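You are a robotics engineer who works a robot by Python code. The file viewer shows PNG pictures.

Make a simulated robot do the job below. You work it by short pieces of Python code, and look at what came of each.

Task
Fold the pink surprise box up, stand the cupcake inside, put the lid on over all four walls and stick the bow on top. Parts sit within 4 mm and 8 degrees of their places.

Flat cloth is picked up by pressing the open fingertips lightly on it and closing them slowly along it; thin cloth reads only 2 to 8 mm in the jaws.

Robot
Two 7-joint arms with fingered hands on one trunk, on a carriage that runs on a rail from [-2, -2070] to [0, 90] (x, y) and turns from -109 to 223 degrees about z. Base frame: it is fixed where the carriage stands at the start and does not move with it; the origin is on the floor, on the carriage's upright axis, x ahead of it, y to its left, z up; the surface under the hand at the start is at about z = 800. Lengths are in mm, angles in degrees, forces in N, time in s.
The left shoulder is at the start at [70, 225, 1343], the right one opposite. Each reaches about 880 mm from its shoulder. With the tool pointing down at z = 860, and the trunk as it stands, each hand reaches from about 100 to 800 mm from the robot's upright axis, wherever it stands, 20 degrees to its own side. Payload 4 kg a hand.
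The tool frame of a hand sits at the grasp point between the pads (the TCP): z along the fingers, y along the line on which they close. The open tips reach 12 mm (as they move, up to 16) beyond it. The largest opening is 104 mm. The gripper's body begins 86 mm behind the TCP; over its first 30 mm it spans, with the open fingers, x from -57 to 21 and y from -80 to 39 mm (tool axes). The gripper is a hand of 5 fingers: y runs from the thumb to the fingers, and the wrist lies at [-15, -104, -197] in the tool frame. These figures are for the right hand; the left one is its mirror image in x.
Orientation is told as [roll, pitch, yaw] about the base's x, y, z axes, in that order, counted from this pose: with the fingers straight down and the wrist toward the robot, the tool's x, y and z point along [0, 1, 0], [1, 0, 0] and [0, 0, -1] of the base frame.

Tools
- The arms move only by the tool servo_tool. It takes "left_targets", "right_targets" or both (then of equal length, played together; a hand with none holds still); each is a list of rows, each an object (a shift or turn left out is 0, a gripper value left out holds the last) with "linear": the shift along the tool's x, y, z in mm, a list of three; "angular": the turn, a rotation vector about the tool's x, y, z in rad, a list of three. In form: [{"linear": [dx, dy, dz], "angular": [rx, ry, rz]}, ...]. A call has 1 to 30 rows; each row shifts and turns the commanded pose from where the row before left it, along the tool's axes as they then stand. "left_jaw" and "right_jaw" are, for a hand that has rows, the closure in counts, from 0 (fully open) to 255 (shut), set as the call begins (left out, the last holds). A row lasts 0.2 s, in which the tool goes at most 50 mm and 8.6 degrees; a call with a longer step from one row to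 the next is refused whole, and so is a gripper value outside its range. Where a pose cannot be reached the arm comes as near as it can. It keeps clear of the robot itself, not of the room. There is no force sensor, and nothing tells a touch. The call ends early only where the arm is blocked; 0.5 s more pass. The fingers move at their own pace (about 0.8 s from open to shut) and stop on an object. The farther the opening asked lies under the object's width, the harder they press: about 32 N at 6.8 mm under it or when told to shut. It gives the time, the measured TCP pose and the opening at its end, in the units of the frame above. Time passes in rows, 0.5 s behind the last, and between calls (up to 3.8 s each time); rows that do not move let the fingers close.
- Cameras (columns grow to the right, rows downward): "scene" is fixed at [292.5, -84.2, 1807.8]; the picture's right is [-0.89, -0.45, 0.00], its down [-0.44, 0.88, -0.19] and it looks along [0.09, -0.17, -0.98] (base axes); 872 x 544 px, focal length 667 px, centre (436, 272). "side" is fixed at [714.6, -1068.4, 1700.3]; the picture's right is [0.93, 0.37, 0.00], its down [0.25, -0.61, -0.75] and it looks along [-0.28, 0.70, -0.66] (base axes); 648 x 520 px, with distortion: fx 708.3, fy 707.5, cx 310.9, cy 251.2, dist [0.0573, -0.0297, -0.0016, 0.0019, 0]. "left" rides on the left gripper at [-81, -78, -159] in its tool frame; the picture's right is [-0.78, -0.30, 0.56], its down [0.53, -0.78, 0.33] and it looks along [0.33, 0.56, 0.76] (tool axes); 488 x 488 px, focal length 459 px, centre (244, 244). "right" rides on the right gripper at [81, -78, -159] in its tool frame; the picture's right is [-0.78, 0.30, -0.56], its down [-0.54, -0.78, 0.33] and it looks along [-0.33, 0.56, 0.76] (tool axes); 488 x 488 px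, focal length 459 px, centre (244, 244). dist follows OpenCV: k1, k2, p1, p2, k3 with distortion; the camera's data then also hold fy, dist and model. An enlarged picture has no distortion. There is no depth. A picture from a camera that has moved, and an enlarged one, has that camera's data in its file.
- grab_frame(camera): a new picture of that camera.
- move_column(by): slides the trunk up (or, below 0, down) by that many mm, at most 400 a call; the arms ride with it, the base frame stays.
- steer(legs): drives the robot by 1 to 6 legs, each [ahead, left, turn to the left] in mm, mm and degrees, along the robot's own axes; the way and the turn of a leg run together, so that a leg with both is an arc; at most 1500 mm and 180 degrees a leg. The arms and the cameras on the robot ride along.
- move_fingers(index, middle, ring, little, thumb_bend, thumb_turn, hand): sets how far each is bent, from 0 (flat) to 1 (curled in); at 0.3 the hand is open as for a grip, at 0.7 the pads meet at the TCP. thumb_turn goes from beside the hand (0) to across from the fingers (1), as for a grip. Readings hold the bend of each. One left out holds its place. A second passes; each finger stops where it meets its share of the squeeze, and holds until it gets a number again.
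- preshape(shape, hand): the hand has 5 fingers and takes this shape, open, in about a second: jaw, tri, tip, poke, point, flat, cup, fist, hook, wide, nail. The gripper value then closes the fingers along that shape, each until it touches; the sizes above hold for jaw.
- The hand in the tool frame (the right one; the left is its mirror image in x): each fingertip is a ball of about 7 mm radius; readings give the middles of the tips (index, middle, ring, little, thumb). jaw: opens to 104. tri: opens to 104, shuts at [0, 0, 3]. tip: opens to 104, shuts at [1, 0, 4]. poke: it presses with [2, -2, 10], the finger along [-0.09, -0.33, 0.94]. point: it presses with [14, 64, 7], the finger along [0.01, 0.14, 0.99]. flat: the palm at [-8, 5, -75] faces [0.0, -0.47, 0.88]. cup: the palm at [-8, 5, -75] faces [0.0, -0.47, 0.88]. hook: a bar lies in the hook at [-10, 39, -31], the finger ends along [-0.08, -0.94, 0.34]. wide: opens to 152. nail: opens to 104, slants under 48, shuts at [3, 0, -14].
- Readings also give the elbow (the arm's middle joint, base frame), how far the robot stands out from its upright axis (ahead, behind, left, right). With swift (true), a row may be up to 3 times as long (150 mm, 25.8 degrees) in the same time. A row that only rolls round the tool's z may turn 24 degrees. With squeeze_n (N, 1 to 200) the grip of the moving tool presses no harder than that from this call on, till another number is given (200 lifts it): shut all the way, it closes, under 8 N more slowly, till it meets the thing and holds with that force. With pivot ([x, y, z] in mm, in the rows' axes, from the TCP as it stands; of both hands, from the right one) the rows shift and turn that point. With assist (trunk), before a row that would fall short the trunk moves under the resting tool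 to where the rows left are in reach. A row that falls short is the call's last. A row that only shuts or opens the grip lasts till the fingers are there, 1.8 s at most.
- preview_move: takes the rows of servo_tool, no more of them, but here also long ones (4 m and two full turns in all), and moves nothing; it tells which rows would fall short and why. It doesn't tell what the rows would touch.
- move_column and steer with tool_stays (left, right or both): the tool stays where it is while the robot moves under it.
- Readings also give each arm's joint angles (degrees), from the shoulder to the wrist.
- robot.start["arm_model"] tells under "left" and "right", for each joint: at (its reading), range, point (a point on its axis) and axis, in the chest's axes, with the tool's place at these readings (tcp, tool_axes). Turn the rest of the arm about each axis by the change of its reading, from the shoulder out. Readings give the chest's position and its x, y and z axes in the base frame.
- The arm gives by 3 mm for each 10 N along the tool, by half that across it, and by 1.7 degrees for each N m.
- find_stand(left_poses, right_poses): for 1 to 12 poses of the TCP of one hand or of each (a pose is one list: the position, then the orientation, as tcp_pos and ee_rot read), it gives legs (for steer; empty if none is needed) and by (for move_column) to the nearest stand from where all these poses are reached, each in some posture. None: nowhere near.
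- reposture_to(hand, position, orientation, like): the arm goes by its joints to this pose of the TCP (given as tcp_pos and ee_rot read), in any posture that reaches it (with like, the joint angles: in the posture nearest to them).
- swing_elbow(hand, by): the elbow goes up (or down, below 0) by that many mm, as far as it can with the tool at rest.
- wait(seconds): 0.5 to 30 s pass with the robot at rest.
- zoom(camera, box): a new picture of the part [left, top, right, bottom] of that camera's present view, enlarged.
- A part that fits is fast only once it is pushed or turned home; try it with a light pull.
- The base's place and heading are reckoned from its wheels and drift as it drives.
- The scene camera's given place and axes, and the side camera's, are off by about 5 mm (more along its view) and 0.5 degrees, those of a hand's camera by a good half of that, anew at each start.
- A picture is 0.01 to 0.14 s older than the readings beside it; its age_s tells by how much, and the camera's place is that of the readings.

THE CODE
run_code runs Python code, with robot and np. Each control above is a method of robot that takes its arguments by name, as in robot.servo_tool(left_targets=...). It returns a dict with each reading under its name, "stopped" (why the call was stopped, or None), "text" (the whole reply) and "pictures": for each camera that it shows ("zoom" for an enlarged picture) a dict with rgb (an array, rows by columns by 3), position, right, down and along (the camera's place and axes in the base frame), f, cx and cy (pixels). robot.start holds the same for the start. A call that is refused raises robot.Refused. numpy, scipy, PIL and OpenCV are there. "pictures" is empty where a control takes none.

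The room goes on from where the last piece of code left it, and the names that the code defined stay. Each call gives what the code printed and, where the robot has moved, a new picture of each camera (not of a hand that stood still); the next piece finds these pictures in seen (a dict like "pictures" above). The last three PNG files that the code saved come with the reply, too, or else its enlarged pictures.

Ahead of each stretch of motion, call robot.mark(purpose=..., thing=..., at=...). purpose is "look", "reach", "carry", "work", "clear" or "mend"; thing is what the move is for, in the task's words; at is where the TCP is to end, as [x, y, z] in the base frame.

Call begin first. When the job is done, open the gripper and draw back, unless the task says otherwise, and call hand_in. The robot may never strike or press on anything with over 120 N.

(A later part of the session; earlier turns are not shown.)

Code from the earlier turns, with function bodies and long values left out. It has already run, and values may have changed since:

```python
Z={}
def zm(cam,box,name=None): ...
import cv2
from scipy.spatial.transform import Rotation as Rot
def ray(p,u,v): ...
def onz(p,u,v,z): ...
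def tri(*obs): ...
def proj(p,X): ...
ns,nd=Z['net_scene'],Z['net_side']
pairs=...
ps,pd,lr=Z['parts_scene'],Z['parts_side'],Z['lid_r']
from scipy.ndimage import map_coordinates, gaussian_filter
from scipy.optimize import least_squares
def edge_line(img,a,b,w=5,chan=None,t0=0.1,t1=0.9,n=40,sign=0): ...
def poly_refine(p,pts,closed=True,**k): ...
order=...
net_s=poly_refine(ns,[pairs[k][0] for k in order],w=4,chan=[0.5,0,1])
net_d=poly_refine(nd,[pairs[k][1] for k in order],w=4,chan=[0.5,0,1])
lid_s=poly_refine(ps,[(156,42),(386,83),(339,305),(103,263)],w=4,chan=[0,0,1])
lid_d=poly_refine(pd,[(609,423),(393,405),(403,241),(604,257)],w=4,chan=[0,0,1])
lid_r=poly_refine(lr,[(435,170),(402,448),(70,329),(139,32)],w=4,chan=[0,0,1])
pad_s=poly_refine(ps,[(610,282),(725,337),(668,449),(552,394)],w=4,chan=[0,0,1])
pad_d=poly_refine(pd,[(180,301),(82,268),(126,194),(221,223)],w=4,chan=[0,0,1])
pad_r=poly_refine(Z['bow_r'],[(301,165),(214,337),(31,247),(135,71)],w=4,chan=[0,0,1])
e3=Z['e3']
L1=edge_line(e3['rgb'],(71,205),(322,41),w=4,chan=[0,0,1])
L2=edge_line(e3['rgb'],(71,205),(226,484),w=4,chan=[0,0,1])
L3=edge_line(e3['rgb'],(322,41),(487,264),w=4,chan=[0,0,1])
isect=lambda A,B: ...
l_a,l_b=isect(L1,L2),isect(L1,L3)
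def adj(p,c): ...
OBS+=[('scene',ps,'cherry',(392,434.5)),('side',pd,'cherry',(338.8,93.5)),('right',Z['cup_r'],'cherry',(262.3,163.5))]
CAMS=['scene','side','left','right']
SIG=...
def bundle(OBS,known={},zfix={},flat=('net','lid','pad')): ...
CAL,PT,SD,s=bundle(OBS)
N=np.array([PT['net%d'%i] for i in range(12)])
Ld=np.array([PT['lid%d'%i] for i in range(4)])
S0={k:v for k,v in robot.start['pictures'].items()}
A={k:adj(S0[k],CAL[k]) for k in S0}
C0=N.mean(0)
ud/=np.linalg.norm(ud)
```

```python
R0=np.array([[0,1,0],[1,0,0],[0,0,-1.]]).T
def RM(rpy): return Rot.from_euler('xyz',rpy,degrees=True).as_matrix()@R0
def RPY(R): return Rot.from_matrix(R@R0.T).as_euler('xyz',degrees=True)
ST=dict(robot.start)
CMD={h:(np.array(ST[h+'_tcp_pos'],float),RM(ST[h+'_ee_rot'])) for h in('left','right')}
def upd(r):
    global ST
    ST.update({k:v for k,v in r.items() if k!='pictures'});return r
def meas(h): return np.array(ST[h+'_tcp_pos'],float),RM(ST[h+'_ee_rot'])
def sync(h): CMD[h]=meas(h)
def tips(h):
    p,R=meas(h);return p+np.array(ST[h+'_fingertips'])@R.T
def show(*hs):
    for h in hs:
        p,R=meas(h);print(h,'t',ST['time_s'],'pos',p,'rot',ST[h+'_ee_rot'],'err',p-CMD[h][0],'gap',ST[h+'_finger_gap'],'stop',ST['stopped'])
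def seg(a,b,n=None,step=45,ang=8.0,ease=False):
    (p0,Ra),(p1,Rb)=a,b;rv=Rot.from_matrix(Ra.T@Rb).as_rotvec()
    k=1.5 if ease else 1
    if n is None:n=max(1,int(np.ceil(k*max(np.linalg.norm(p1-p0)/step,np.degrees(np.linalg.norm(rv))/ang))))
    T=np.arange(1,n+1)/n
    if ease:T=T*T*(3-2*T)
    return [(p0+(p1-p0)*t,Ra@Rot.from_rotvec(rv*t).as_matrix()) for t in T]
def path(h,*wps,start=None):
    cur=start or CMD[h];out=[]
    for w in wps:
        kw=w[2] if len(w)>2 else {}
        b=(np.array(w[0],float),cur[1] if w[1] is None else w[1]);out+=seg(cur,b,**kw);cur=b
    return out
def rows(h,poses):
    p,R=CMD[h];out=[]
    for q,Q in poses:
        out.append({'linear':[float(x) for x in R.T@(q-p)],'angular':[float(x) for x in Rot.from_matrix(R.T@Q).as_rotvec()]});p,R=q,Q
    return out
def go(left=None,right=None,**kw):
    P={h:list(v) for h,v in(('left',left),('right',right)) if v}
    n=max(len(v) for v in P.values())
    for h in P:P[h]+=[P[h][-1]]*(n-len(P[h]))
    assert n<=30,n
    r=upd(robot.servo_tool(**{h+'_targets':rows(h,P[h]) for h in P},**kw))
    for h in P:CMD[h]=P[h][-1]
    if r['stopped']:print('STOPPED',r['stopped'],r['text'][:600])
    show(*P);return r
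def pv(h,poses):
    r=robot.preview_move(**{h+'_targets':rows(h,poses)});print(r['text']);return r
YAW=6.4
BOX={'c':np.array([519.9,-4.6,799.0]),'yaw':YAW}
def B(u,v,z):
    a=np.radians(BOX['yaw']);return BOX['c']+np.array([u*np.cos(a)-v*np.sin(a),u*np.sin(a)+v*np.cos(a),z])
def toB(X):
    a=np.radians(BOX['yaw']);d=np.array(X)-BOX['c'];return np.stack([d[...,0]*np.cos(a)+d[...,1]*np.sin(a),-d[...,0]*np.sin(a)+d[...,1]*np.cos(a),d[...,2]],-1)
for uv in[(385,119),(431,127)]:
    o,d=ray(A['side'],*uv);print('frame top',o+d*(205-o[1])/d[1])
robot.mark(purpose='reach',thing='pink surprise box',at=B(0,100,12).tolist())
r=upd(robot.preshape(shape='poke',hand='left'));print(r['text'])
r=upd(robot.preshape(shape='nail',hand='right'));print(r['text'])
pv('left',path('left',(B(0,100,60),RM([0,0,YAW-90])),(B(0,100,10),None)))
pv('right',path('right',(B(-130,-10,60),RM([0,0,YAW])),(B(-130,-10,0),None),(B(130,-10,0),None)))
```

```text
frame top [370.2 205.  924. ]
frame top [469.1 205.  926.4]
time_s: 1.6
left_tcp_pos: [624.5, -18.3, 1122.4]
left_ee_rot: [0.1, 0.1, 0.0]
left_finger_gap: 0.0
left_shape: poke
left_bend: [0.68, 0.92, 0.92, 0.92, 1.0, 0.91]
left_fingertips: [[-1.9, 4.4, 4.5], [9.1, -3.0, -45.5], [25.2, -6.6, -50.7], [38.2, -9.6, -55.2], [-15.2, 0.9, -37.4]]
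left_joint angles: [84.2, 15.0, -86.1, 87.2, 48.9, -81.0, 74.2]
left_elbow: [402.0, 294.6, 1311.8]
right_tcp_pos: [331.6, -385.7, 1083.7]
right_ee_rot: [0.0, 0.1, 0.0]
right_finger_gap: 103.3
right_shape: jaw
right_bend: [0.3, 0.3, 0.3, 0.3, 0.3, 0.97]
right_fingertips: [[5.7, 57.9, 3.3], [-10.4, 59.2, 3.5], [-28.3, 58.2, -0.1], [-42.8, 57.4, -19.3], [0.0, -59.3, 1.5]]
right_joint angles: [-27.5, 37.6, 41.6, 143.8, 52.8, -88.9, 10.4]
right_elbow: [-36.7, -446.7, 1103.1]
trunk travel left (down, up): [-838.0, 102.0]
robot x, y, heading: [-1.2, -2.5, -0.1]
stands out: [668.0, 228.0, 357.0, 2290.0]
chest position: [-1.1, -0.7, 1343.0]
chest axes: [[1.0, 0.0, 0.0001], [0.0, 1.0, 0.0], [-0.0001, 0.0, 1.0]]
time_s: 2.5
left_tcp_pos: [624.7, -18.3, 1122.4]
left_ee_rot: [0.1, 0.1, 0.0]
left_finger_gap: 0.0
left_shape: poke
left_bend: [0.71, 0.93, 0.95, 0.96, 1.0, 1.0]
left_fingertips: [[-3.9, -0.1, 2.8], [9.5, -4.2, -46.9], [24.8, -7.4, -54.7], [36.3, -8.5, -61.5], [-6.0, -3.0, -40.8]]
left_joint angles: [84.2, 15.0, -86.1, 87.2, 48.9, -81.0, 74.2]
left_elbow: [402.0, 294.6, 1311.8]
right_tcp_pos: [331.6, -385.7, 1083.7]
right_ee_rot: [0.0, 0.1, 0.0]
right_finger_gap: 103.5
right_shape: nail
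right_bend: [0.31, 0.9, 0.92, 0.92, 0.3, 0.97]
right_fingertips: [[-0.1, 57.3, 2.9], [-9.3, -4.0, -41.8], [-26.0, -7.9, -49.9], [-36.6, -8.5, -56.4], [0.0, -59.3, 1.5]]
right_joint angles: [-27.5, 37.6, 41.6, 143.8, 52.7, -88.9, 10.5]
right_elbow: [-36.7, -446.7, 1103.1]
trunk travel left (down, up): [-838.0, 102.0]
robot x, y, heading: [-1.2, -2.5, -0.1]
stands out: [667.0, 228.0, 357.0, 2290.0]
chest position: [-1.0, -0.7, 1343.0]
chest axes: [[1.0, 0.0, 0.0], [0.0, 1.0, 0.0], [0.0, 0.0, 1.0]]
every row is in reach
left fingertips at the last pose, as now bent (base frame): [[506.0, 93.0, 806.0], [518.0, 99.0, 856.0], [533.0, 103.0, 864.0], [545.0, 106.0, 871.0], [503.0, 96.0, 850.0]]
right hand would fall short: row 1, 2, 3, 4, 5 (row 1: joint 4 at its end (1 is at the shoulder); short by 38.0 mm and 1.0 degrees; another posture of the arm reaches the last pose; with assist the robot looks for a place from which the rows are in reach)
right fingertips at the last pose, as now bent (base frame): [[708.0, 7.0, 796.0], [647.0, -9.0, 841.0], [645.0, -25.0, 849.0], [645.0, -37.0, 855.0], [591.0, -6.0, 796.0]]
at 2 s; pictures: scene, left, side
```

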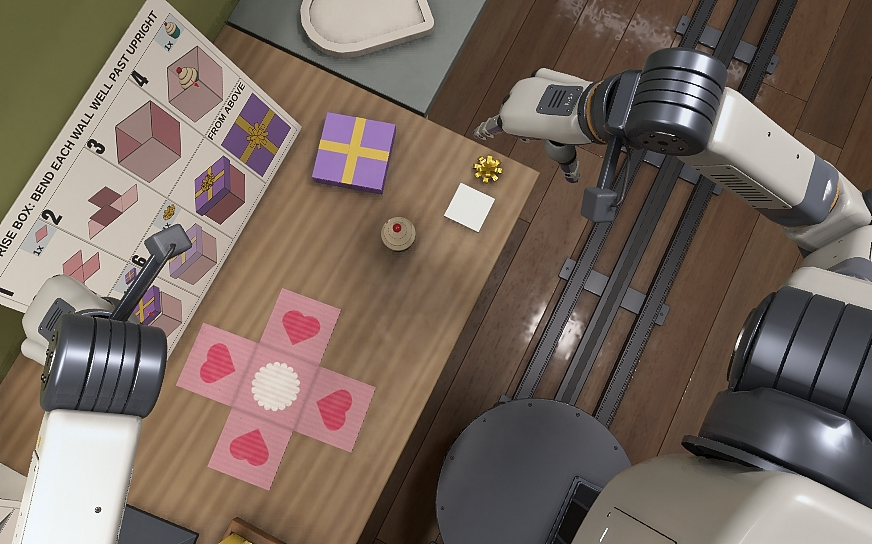

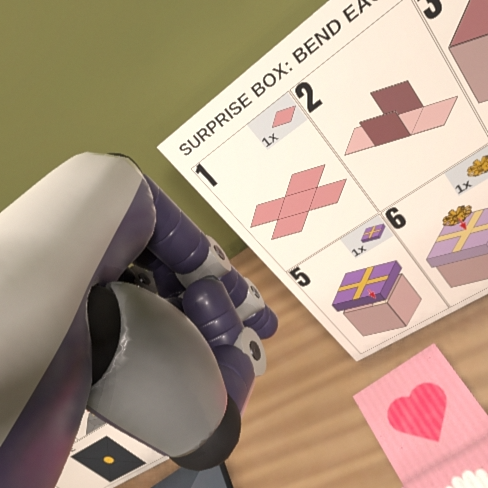

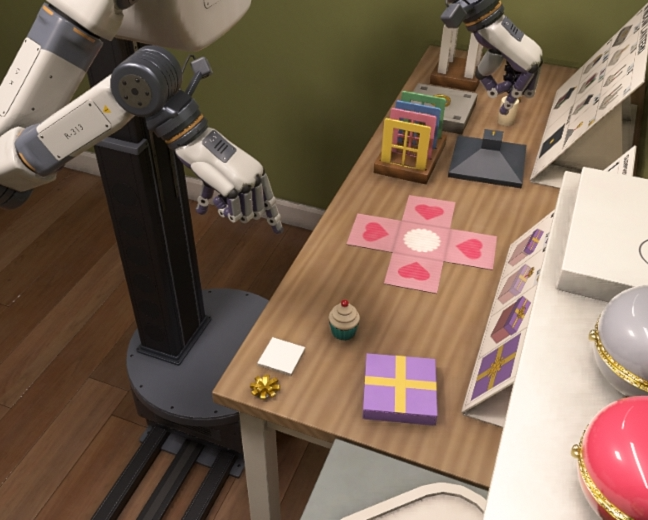

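```python
def spline(h,pts,R1,n,rot_span=(0,1),start=None):
    # smooth curve (Bezier through control points), eased in time
    p0,Ra=start or CMD[h];P=np.array([p0]+[np.array(q,float) for q in pts])
    from scipy.special import comb
    m=len(P)-1;tt=np.linspace(0,1,400)
    Cv=sum(comb(m,i)*(tt**i*(1-tt)**(m-i))[:,None]*P[i] for i in range(m+1))
    s=np.r_[0,np.cumsum(np.linalg.norm(np.diff(Cv,axis=0),axis=1))]
    w=np.minimum(1,np.minimum((np.arange(n)+1)/2.5,(n-np.arange(n))/3.0));T=np.cumsum(w)/w.sum()
    R1=Ra if R1 is None else R1
    rv=Rot.from_matrix(Ra.T@R1).as_rotvec();out=[]
    for t in T:
        q=np.array([np.interp(t*s[-1],s,Cv[:,k]) for k in range(3)])
        f=np.clip((t-rot_span[0])/(rot_span[1]-rot_span[0]),0,1)
        out.append((q,Ra@Rot.from_rotvec(rv*f).as_matrix()))
    prev=(p0,Ra);ms=ma=0
    for q in out:
        ms=max(ms,np.linalg.norm(q[0]-prev[0]));ma=max(ma,np.degrees(Rot.from_matrix(prev[1].T@q[1]).magnitude()));prev=q
    if ms>49.5 or ma>8.5: return spline(h,pts,R1,n+1,rot_span,start)
    return out
sync('left');sync('right')
RL=RM([0,0,YAW-90]);RR=RM([0,0,YAW])
pl=spline('left',[B(0,110,220),B(0,100,35)],RL,12)
pr=spline('right',[(560,-330,1040),B(120,-60,190),B(125,-15,45)],RR,len(pl)+2)
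print(len(pl),len(pr))
a=pv('left',pl);b=pv('right',pr)
```

```text
12 14
every row is in reach
left fingertips at the last pose, as now bent (base frame): [[506.0, 93.0, 831.0], [518.0, 99.0, 881.0], [533.0, 103.0, 889.0], [545.0, 106.0, 896.0], [503.0, 96.0, 875.0]]
every row is in reach
right fingertips at the last pose, as now bent (base frame): [[704.0, 1.0, 841.0], [643.0, -14.0, 886.0], [641.0, -31.0, 894.0], [641.0, -43.0, 900.0], [588.0, -12.0, 842.0]]
at 2 s; pictures: scene, side
```

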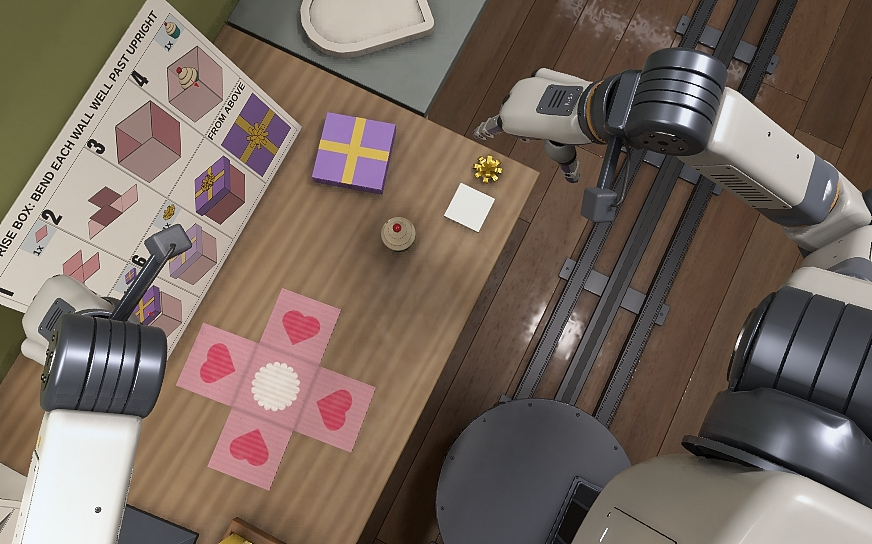

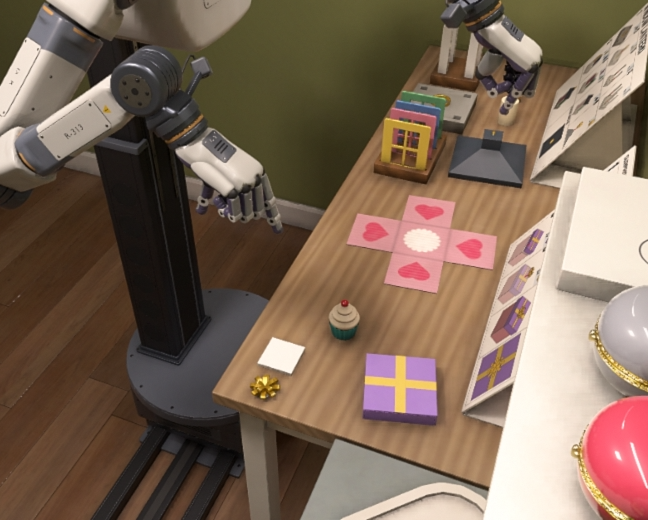

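```python
def keypts(h,pose):
    p,R=pose;m=1 if h=='right' else -1
    K=np.array([[81,-78,-159],[50,-90,-180],[-15,-104,-197],[-15,-50,-130],[-15,10,-90],[-15,20,-50],[0,0,-10]],float)*[m,1,1]
    return p+K@R.T
def spacing(pl,pr):
    n=max(len(pl),len(pr));pl=pl+[pl[-1]]*(n-len(pl));pr=pr+[pr[-1]]*(n-len(pr))
    return [int(np.linalg.norm(keypts('left',a)[:,None]-keypts('right',b)[None],axis=2).min()) for a,b in zip(pl,pr)]
sp=spacing(pl,pr);print(sp)
assert min(sp)>95
robot.mark(purpose='reach',thing='pink surprise box, far wall',at=B(125,-15,45).tolist())
r=go(left=pl,right=pr,right_jaw=190)
print(r['text'])
```

```text
[340, 305, 274, 254, 244, 241, 240, 229, 207, 189, 165, 132, 103, 88]
Traceback (most recent call last):
  File "code12", line 10, in <module>
    assert min(sp)>95
           ^^^^^^^^^^
AssertionError
at 2 s; pictures: none, as the robot has not moved
```

```python
pl=spline('left',[B(-15,110,220),B(-15,100,28)],RL,12)
pr=spline('right',[(560,-330,1040),B(120,-60,190),B(128,-25,38)],RR,14)
sp=spacing(pl,pr);print(sp)
assert min(sp)>95
robot.mark(purpose='reach',thing='pink surprise box, far wall',at=B(128,-25,38).tolist())
r=go(left=pl,right=pr,right_jaw=190)
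print(r['text'])
```

```text
[339, 303, 271, 251, 243, 242, 244, 229, 209, 193, 172, 141, 113, 99]
left t 5.8 pos [495.7  92.4 826.3] rot [0.0, -0.3, -83.5] err [ 1.9 -0.7 -0.7] gap 0.0 stop None
right t 5.8 pos [652.1 -14.9 837.1] rot [-0.2, -0.3, 6.2] err [2.2 0.3 0.1] gap 26.7 stop None
time_s: 5.8
left_tcp_pos: [495.7, 92.4, 826.3]
left_ee_rot: [0.0, -0.3, -83.5]
left_finger_gap: 0.0
left_shape: poke
left_bend: [0.71, 0.93, 0.95, 0.96, 1.0, 1.0]
left_fingertips: [[-3.9, -0.1, 2.8], [9.5, -4.2, -46.9], [24.8, -7.4, -54.7], [36.3, -8.5, -61.5], [-6.0, -3.0, -40.8]]
left_joint angles: [59.9, 34.8, -100.7, 79.1, 104.7, -31.3, -57.7]
left_elbow: [322.0, 403.8, 1191.5]
right_tcp_pos: [652.1, -14.9, 837.1]
right_ee_rot: [-0.2, -0.3, 6.2]
right_finger_gap: 26.7
right_shape: nail
right_bend: [0.71, 0.93, 0.95, 0.96, 0.5, 1.0]
right_fingertips: [[1.2, 20.7, -14.2], [-9.2, -3.7, -46.3], [-25.4, -7.0, -54.2], [-36.4, -8.3, -61.9], [1.9, -21.0, -15.1]]
right_joint angles: [35.6, 0.0, -41.5, 57.4, 2.1, -53.8, 35.2]
right_elbow: [280.9, -214.0, 1073.1]
left joints allow a turn about the tool's z of: [120.0, -10.0]
right joints allow a turn about the tool's z of: [40.0, -70.0]
trunk travel left (down, up): [-838.0, 102.0]
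robot x, y, heading: [-1.2, -2.5, -0.1]
stands out: [713.0, 228.0, 477.0, 2290.0]
chest position: [-0.9, -0.7, 1342.6]
chest axes: [[1.0, 0.0, -0.0001], [0.0, 1.0, 0.0], [0.0001, 0.0, 1.0]]
at 6 s; pictures: scene, right, left, side
```

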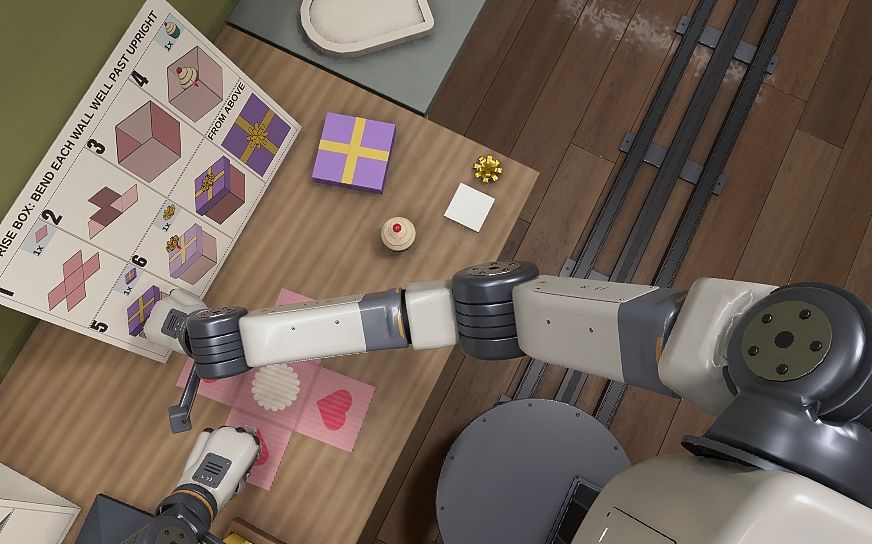

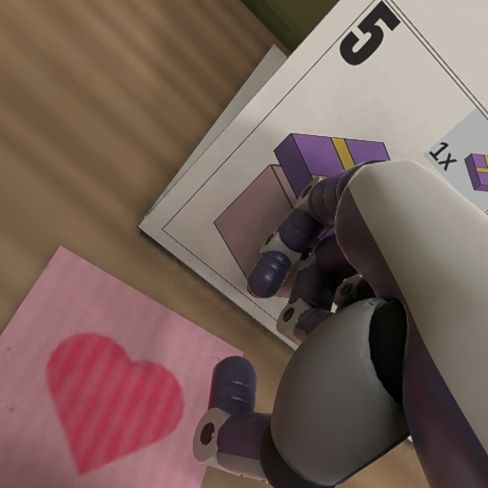

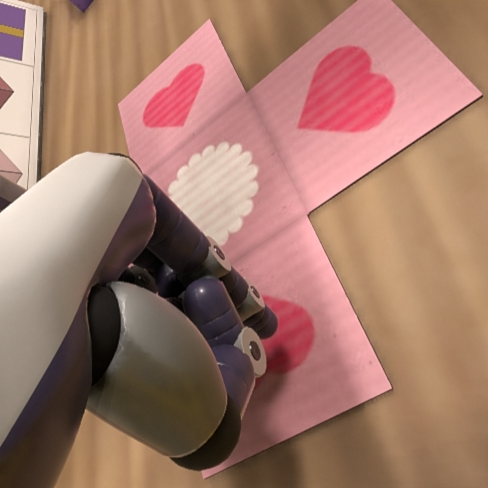

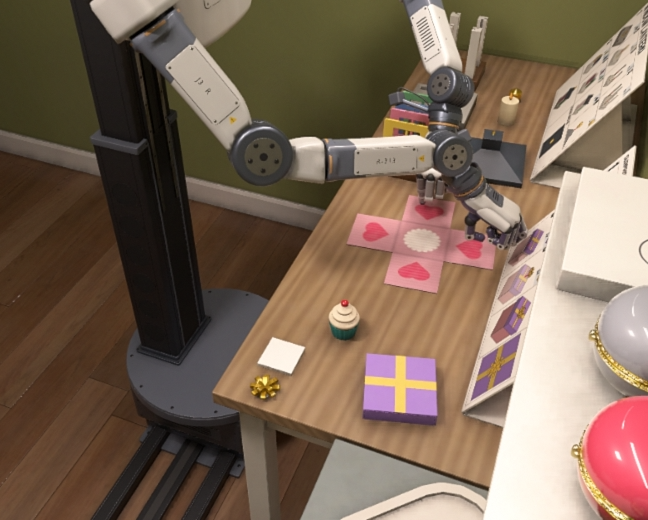

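```python
S1={k:v for k,v in seen.items()}
pL=robot.grab_frame(camera='left')['pictures']['left'];pR=robot.grab_frame(camera='right')['pictures']['right']
def corner(p,c,a,b,t1=0.9,w=3,chan=(0,0,1)):
    return isect(edge_line(p['rgb'],c,a,w=w,chan=chan,t0=0.08,t1=t1),edge_line(p['rgb'],c,b,w=w,chan=chan,t0=0.08,t1=t1))
qL,qR=adj(pL,CAL['left']),adj(pR,CAL['right'])
print(proj(qL,N),proj(qR,N))
new=[('left',pL,'net0',corner(pL,(118,104),(210,18),(131,150))),('left',pL,'net1',corner(pL,(210,18),(118,104),(246,93))),
('left',pL,'net2',corner(pL,(246,93),(210,18),(358,1))),('left',pL,'net6',corner(pL,(392,388),(308,214),(205,478))),
('right',pR,'net9',corner(pR,(61,246),(1,334),(215,338)))]
for o in new:print(o[2],o[3])
OBS2=OBS+new
CAL,PT,SD,s=bundle(OBS2);print(s.cost,len(s.fun))
for c in CAL:print(c,np.round(CAL[c],2).tolist())
N=np.array([PT['net%d'%i] for i in range(12)]);print(N.mean(0),SD['net0'],[round(float(np.linalg.norm(N[i]-N[(i+1)%12])),1) for i in range(12)])
zm('side',[455,195,545,267],'nail_side')
zm('right',[180,230,340,470],'nail_r')
```

```text
[[119.7 106.7]
 [210.9  21.8]
 [247.7  95.7]
 [377.  -11.1]
 [483.   97.8]
 [307.6 216.1]
 [393.7 389.2]
 [206.  479.8]
 [167.  311.1]
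 [ 63.5 380.9]
 [ 53.9 256.2]
 [138.2 186.5]] [[  337.1   626.8]
 [  285.9   987.2]
 [   36.4   992.3]
 [ -280.4  1975.6]
 [-1675.4  2869.2]
 [ -440.3  1002.1]
 [-1338.   1020.4]
 [ -465.1   342.2]
 [  -92.    474.8]
 [   58.6   246.8]
 [  241.7   353.4]
 [  172.5   568.5]]
net0 [117.7 104.4]
net1 [209.5  18.6]
net2 [246.1  93. ]
net6 [392.2 388.5]
net9 [ 60.3 245.5]
4.9377585808946804 160
scene [0.82, -1.33, 1.64, 0.41, -0.04, 0.14]
side [-4.66, -2.69, -4.78, 0.12, 0.04, 0.15]
left [-0.7, 1.56, 0.93, -0.21, -0.12, 0.05]
right [1.19, 0.35, 2.75, 0.11, 0.06, 0.09]
[519.4  -4.9 801.9] [0.8 0.9 2.1] [97.4, 90.2, 91.6, 100.2, 91.6, 90.2, 97.3, 90.2, 91.7, 100.1, 91.7, 90.3]
at 6 s; pictures: 034_zoom.png, 035_zoom.png
```

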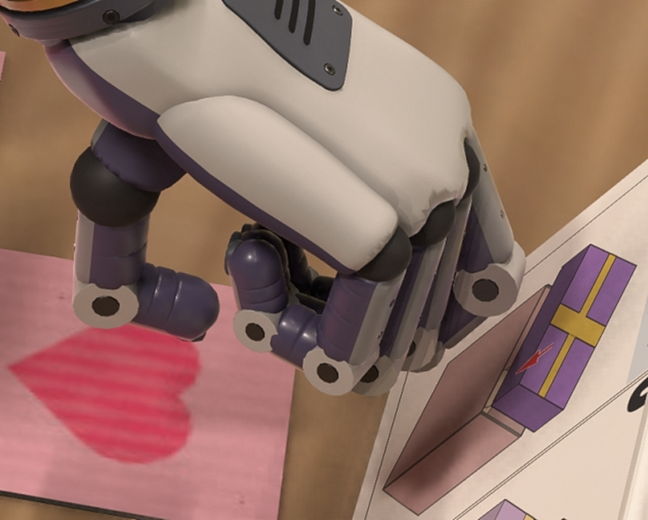

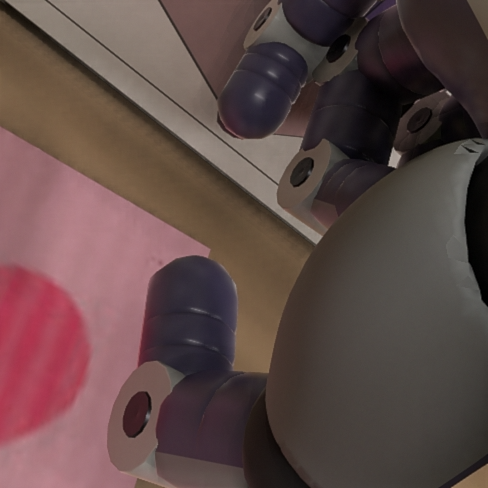

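```python
p,R=meas('right')
def tool_on_x(pic,cam,u,v,x,pose):
    o,d=ray(adj(pic,CAL[cam]),u,v);o=pose[1].T@(o-pose[0]);d=pose[1].T@d;return o+d*(x-o[0])/d[0]
nr,nsd=Z['nail_r'],Z['nail_side']
q=adj(nr,CAL['right']);print('tips in right pic',proj(q,tips('right')));q2=adj(nsd,CAL['side']);print('tips side',proj(q2,tips('right')))
print('thumb IP',tool_on_x(nr,'right',137,414,12,(p,R)),tool_on_x(nsd,'side',106,306,-8,(p,R)))
print('thumb tip',tool_on_x(nr,'right',192,298,2,(p,R)),tool_on_x(nsd,'side',191,306,2,(p,R)))
print('thumb nail',tool_on_x(nsd,'side',203,339,-2,(p,R)))
print('thumb MCP',tool_on_x(nsd,'side',113,185,2,(p,R)))
print('index DIP',tool_on_x(nr,'right',263,19,12,(p,R)))
print('index tip',tool_on_x(nr,'right',253,104,1.2,(p,R)),'nail',tool_on_x(nr,'right',221,124,5,(p,R)))
print('index PIP',tool_on_x(nsd,'side',485,290,-3,(p,R)))
print('little',[tool_on_x(nsd,'side',*uv,-46,(p,R)) for uv in[(255,331),(327,372),(380,257)]])
zm('right',[230,200,340,310],'idx_r')
zm('side',[490,215,535,255],'idx_s')
```

```text
tips in right pic [[259.8 100.6]
 [384.1 199.9]
 [485.2 255.3]
 [568.6 286.6]
 [197.1 290.7]]
tips side [[359.  336.4]
 [279.4 248.5]
 [265.8 261.5]
 [261.7 263.8]
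 [195.1 304.8]]
thumb IP [ 12.  -46.8 -27.7] [ -8.  -43.1 -17.9]
thumb tip [  2.  -22.3 -14.3] [  2.  -21.9 -14.4]
thumb nail [ -2.  -17.5  -7.5]
thumb MCP [  2.  -46.8 -49.2]
index DIP [ 12.   29.8 -25. ]
index tip [  1.2  20.6 -11.9] nail [ 5.  14.4 -8.7]
index PIP [ -3.   47.9 -38.9]
little [array([-46. ,  -7. , -48.4]), array([-46. ,  11.9, -39.3]), array([-46. ,  18.2, -77.3])]
at 6 s; pictures: 036_zoom.png, 037_zoom.png
```

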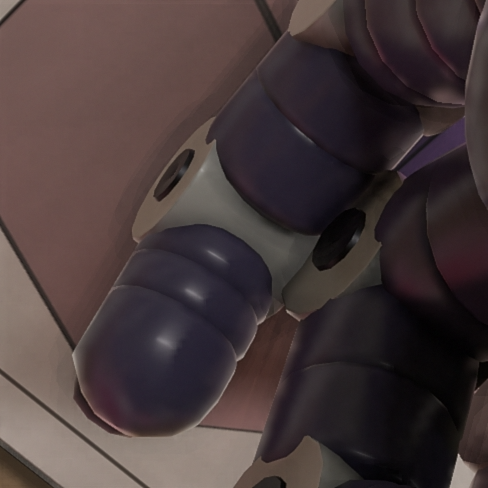

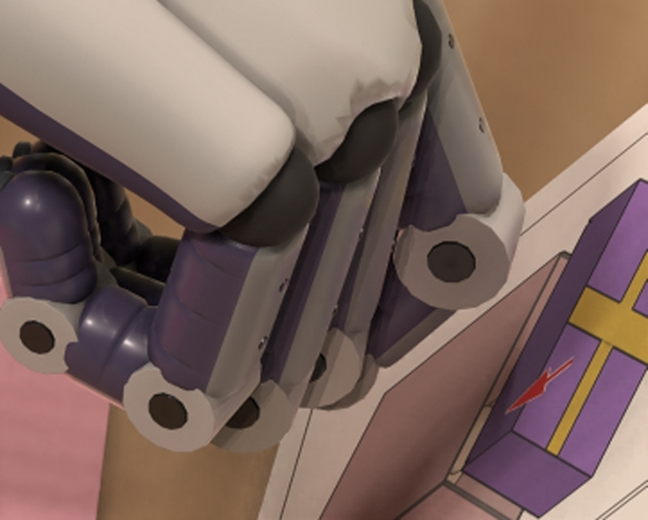

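```python
BOX['c']=np.array([519.4,-4.9,800.4])
sync('left');sync('right')
p,R=CMD['left']
robot.mark(purpose='work',thing='hold the pink surprise box down',at=[495.7,92.4,809])
r=go(left=[(np.array([p[0],p[1],z]),R) for z in (818,812,809)])
print(ST['left_fingertips'][0],ST['left_bend'],tips('left')[0])
```

```text
left t 6.9 pos [496.1  91.3 813. ] rot [0.0, -0.4, -83.4] err [ 0.4 -1.1  4. ] gap 0.0 stop None
[-2.7, -1.0, 1.9] [0.71, 0.93, 0.95, 0.96, 1.0, 1.0] [493.3  92.  811.1]
at 7 s; pictures: scene, left, side
```

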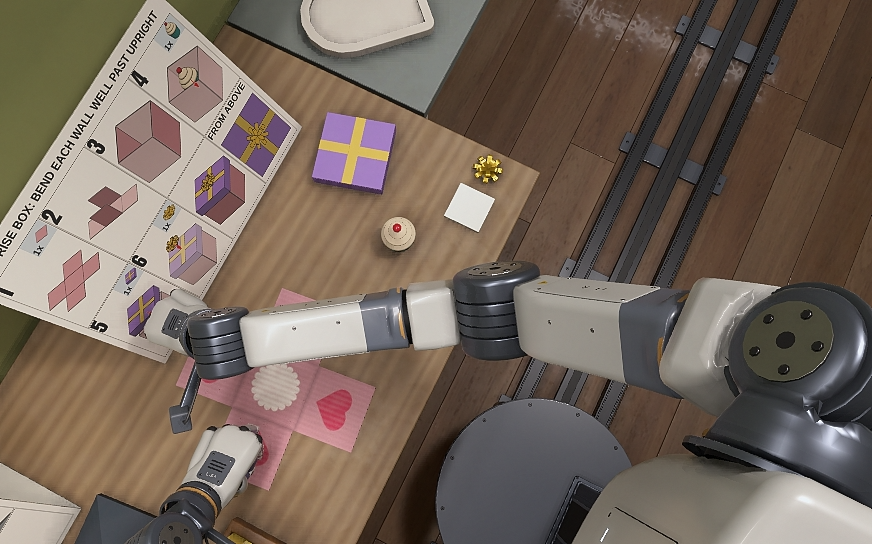

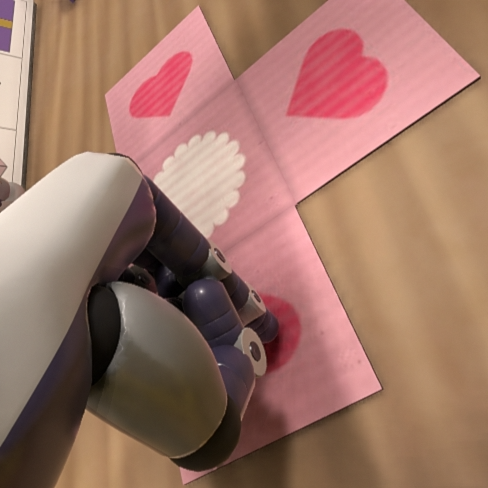

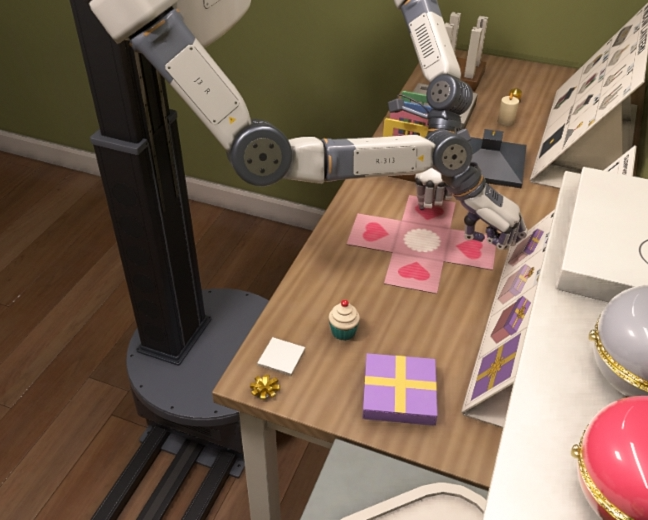

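```python
p,R=CMD['left'];U=B(1,0,0)-B(0,0,0);V=B(0,1,0)-B(0,0,0)
robot.mark(purpose='work',thing='draw the pink surprise box clear of the sheet',at=(p-28*U).tolist())
r=go(left=path('left',(p-28*U+[0,0,.5],None,dict(n=5,ease=True))))
print(ST['left_fingertips'][0],tips('left')[0])
zm('side',[335,180,510,310],'net_side2')
```

```text
left t 8.5 pos [470.1  86.8 812.5] rot [0.2, -0.3, -83.4] err [ 2.2 -2.5  3. ] gap 0.0 stop None
[-1.3, 1.3, 2.5] [469.   85.3 810. ]
at 8 s; pictures: scene, left, side, 041_zoom.png
```

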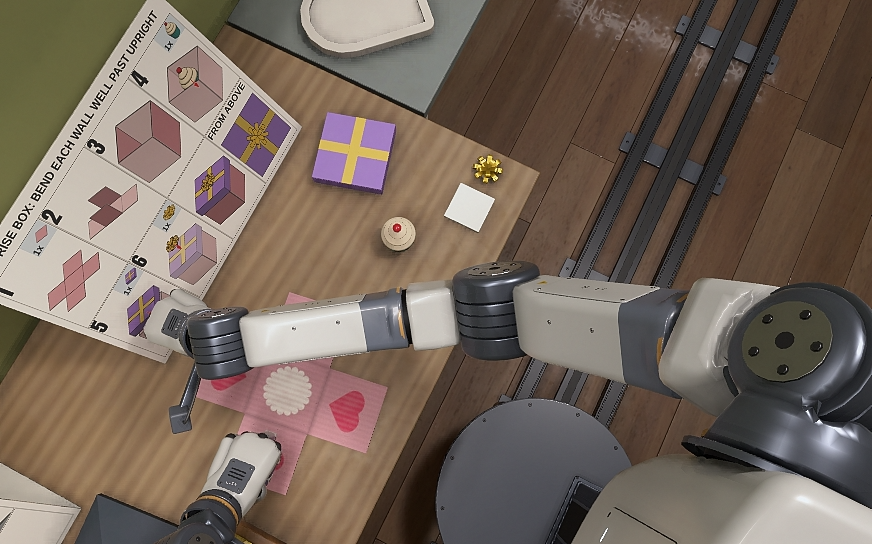

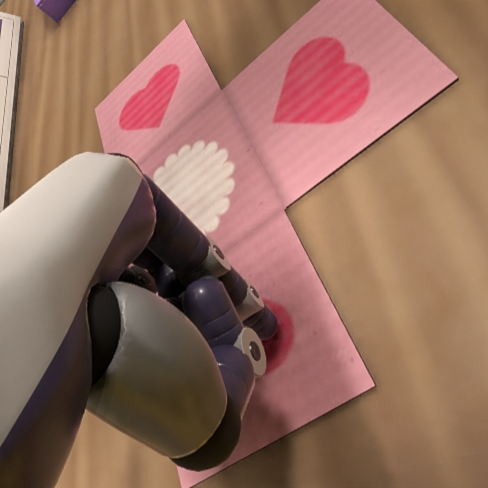

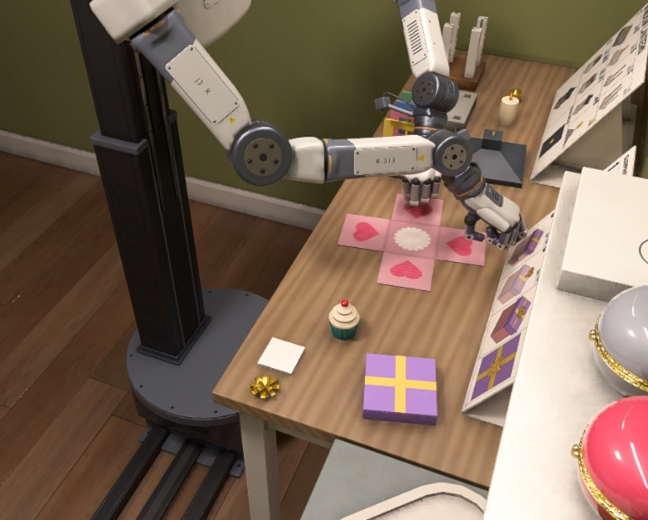

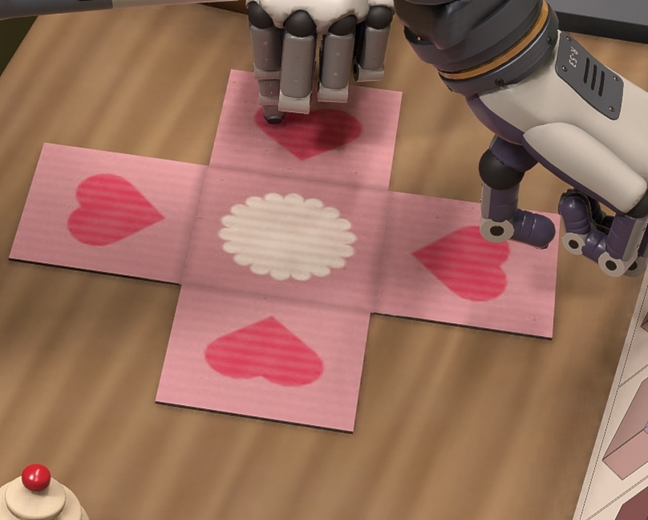

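```python
NM=np.array([[48.6,-140.3],[-48.6,-140.3],[-48.6,-50.1],[-140.3,-50.1],[-140.3,50.1],[-48.6,50.1],[-48.6,140.3],[48.6,140.3],[48.6,50.1],[140.3,50.1],[140.3,-50.1],[48.6,-50.1]])
ZT=801.9
def fitbox(obs,setit=True):
    # obs: (cam,pic,(u,v,z) in box frame,(px,py))
    def res(x):
        a=np.radians(x[2]);r=[]
        for cam,pic,m,uv in obs:
            X=np.array([x[0]+m[0]*np.cos(a)-m[1]*np.sin(a),x[1]+m[0]*np.sin(a)+m[1]*np.cos(a),BOX['c'][2]+m[2]])
            q=adj(pic,CAL[cam]);r+=list((proj(q,X)-uv)*np.linalg.norm(X-q['position'])/q['f'])
        return r
    s=least_squares(res,[BOX['c'][0],BOX['c'][1],BOX['yaw']])
    print('box',np.round(s.x,2).tolist(),'res',np.round(s.fun,1).tolist())
    if setit:BOX['c'][:2]=s.x[:2];BOX['yaw']=s.x[2]
    return s.x
p2=Z['net_side2']
cl={0:(353,432),1:(156,401),2:(181,284),3:(9,259),4:(45,143),5:(210,165),11:(371,313),10:(552,337),8:(389,191),7:(402,92)}
ob=[]
for i,(a,b) in {0:(1,11),1:(0,2),3:(2,4),4:(3,5),2:(1,3),11:(0,10)}.items():
    ob.append(('side',p2,(*NM[i],1.5),corner(p2,cl[i],cl[a],cl[b],w=4,chan=(.5,0,1))))
fitbox(ob)
pL=seen['left']
fitbox([('left',pL,(*NM[0],1.5),corner(pL,(95,110),(184,19),(105,150))),('left',pL,(*NM[1],1.5),corner(pL,(184,19),(95,110),(222,90))),('left',pL,(*NM[6],1.5),corner(pL,(375,385),(286,209),(195,484))),('left',pL,(*NM[2],1.5),corner(pL,(222,90),(184,19),(318,2)))],setit=False)
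print(toB(tips('left')[0]),B(140.3,-10,0))
```

```text
box [500.65, -7.19, 8.83] res [-0.2, -0.0, 0.1, 0.0, 0.0, 0.1, 0.0, 0.1, 0.1, -0.1, -0.1, -0.1]
box [501.57, -7.22, 8.86] res [0.0, -0.0, 0.1, 0.1, -0.0, -0.1, -0.1, 0.0]
[-17.1  96.3   9.6] [640.8   4.5 800.4]
at 8 s; pictures: none, as the robot has not moved
```

```python
BOX['c'][:2]=[501.0,-7.2];BOX['yaw']=8.85
def RB(yaw_rel,tilt=0,side=0):
    # hand heading relative to the box; tilt>0: wrist goes forward (fingers point back)
    return Rot.from_euler('z',BOX['yaw']+yaw_rel,degrees=True).as_matrix()@Rot.from_euler('y',tilt,degrees=True).as_matrix()@Rot.from_euler('x',side,degrees=True).as_matrix()@R0
def at(X,R,k): return (np.array(X,float)-R@np.array(k,float),R)
KI=np.array([1.2,20.7,-14.2]);KT=np.array([1.9,-21,-15.1])
VF=-15
Rf=RB(0,10)
w1=at(B(151.5,VF,18),Rf,KI);w2=at(B(151.5,VF,7.5),Rf,KI)
pr=path('right',(*w1,dict(n=4,ease=True)),(*w2,dict(n=3)))
print(spacing([meas('left')],pr))
robot.mark(purpose='reach',thing='far wall of the pink surprise box',at=w2[0].tolist())
r=go(right=pr)
print(ST['right_fingertips'],toB(tips('right')))
zm('right',[200,200,340,340],'idx_r')
zm('side',[455,215,527,273],'idx_s')
```

```text
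[122, 118, 114, 113, 110, 108, 106]
right t 10.3 pos [626.4  -4.5 797.8] rot [0.3, 10.1, 9.3] err [-4.2 -1.1  0.3] gap 26.7 stop None
[[1.2, 20.7, -14.2], [-9.2, -3.7, -46.3], [-25.4, -7.0, -54.2], [-36.4, -8.3, -61.9], [1.9, -21.0, -15.1]] [[147.2 -15.3   7.8]
 [128.9 -26.   43.6]
 [127.1 -42.3  51.9]
 [127.3 -53.3  59.6]
 [106.3 -14.9  16. ]]
at 10 s; pictures: scene, right, side, 044_zoom.png, 045_zoom.png
```

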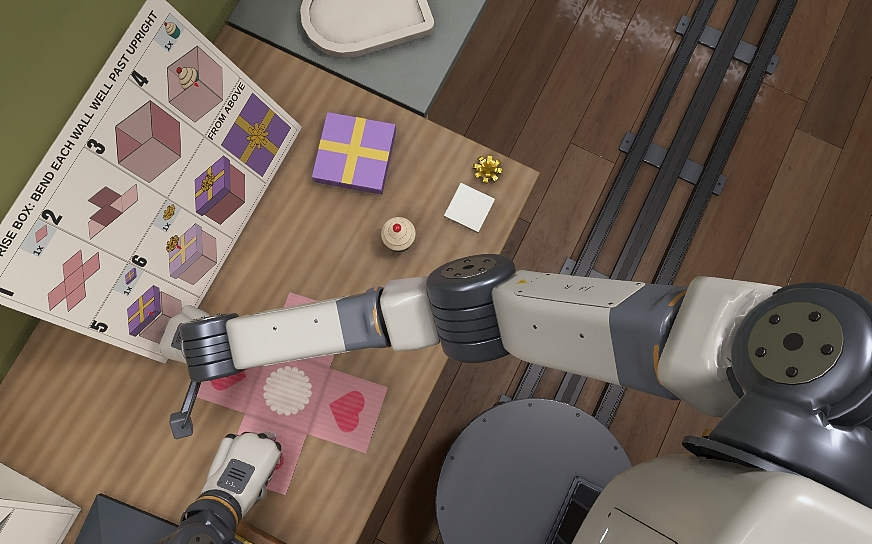

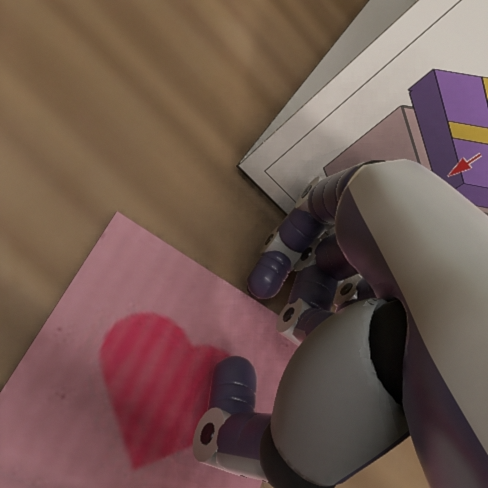

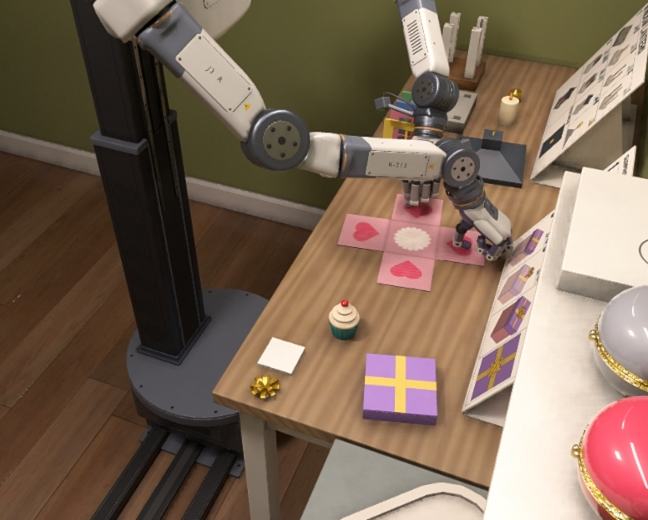

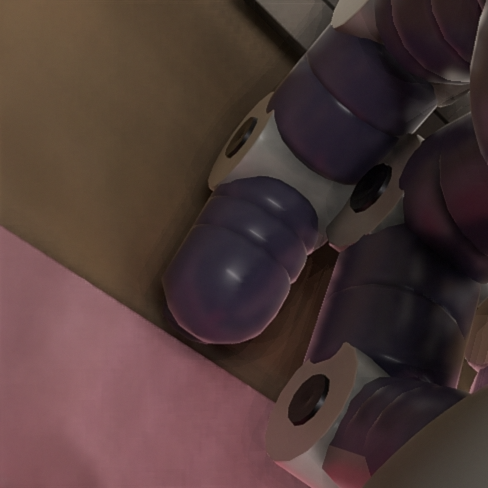

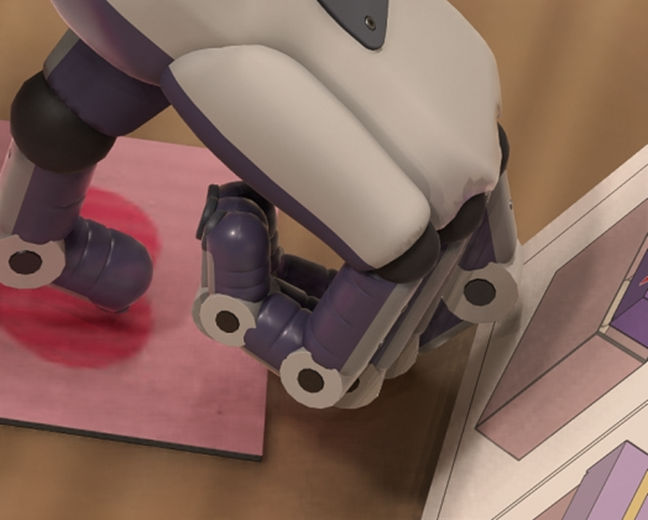

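```python
p,R=CMD['right']
r=go(right=[(p+[0.5,0,-1.5],R),(p+[0.5,0,-2.5],R)])
print(ST['right_fingertips'][0],toB(tips('right'))[0])
zm('right',[200,200,340,340],'idx_r')
```

```text
right t 11.1 pos [627.5  -2.6 796.4] rot [0.4, 9.8, 9.2] err [-3.6  0.8  1.4] gap 26.9 stop None
[2.3, 20.3, -13.3] [148.  -12.6   5.7]
at 11 s; pictures: scene, side, 048_zoom.png
```

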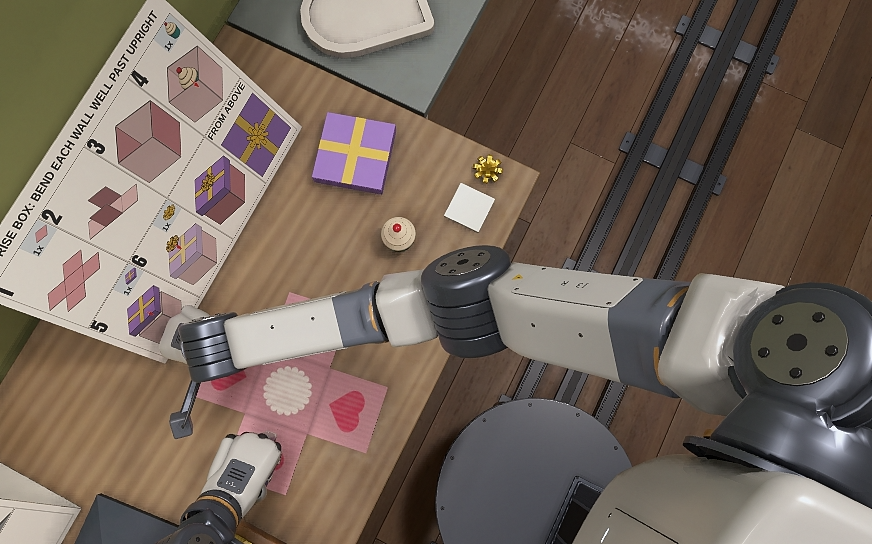

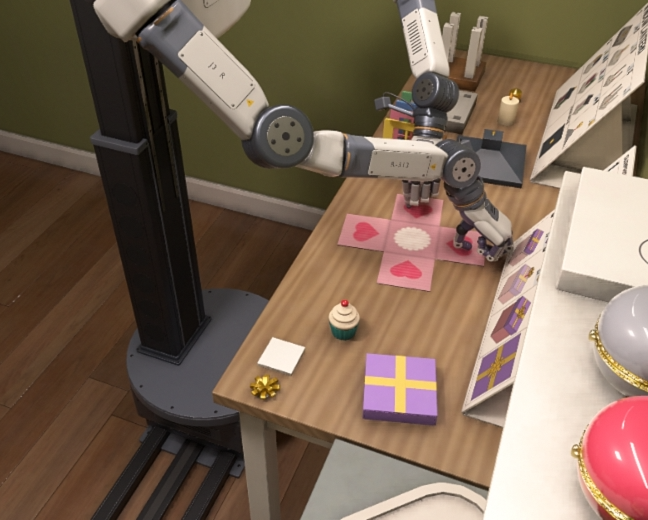

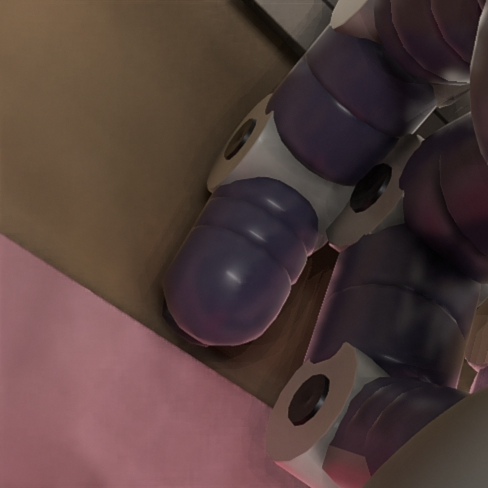

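```python
pR=robot.grab_frame(camera='right')['pictures']['right']
print(pR['position'])
qR=adj(pR,CAL['right'])
print(proj(qR,[B(*NM[9],1.5),B(*NM[8],1.5),B(*NM[10],1.5)]))
c9=corner(pR,(118,213),(1,388),(245,292));print(c9)
for z in(0,1.5,3):print(z,toB(onz(qR,*c9,800.4+z)))
zm('right',[0,130,358,488],'r_full')
zm('side',[470,235,510,267],'idx_s')
```

```text
[565.8  66.8 967.1]
[[114.9 207.6]
 [-50.1 461.6]
 [313.  336.6]]
[117.  213.8]
0 [139.3  48.2   0. ]
1.5 [138.7  48.3   1.5]
3 [138.1  48.4   3. ]
at 11 s; pictures: 051_zoom.png, 052_zoom.png
```

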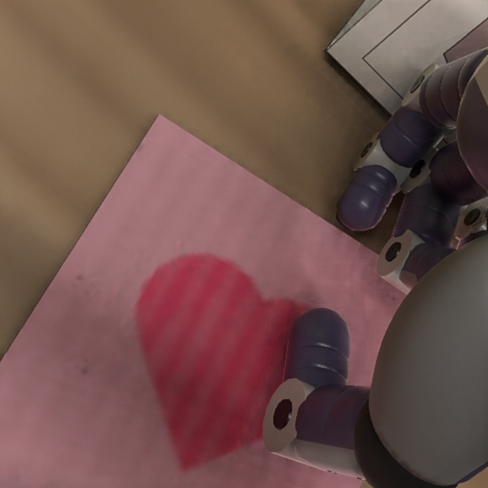

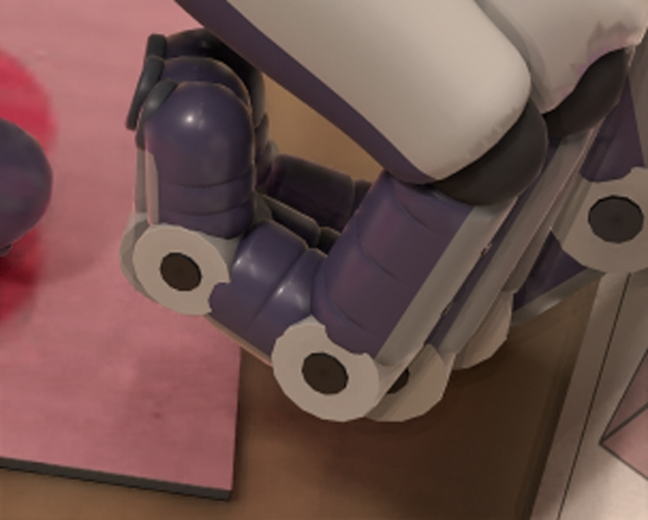

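```python
U=B(1,0,0)-B(0,0,0);V=B(0,1,0)-B(0,0,0);W=np.array([0,0,1.])
p,R=CMD['right']
robot.mark(purpose='work',thing='fold up the far wall of the pink surprise box',at=(p-12*U).tolist())
r=go(right=[(p-3*U-0.7*W,R),(p-6*U-0.7*W,R),(p-9*U-0.7*W,R),(p-12*U-0.7*W,R)])
print(ST['right_fingertips'][0],toB(tips('right'))[0])
zm('right',[200,200,340,340],'idx_r')
zm('side',[425,215,525,295],'idx_s')
```

```text
right t 12.4 pos [618.4  -6.1 797.4] rot [0.2, 9.6, 9.2] err [-0.9 -0.8  3.1] gap 28.2 stop None
[1.6, 21.8, -12.6] [139.8 -15.3   5.8]
at 13 s; pictures: scene, right, side, 054_zoom.png, 055_zoom.png
```

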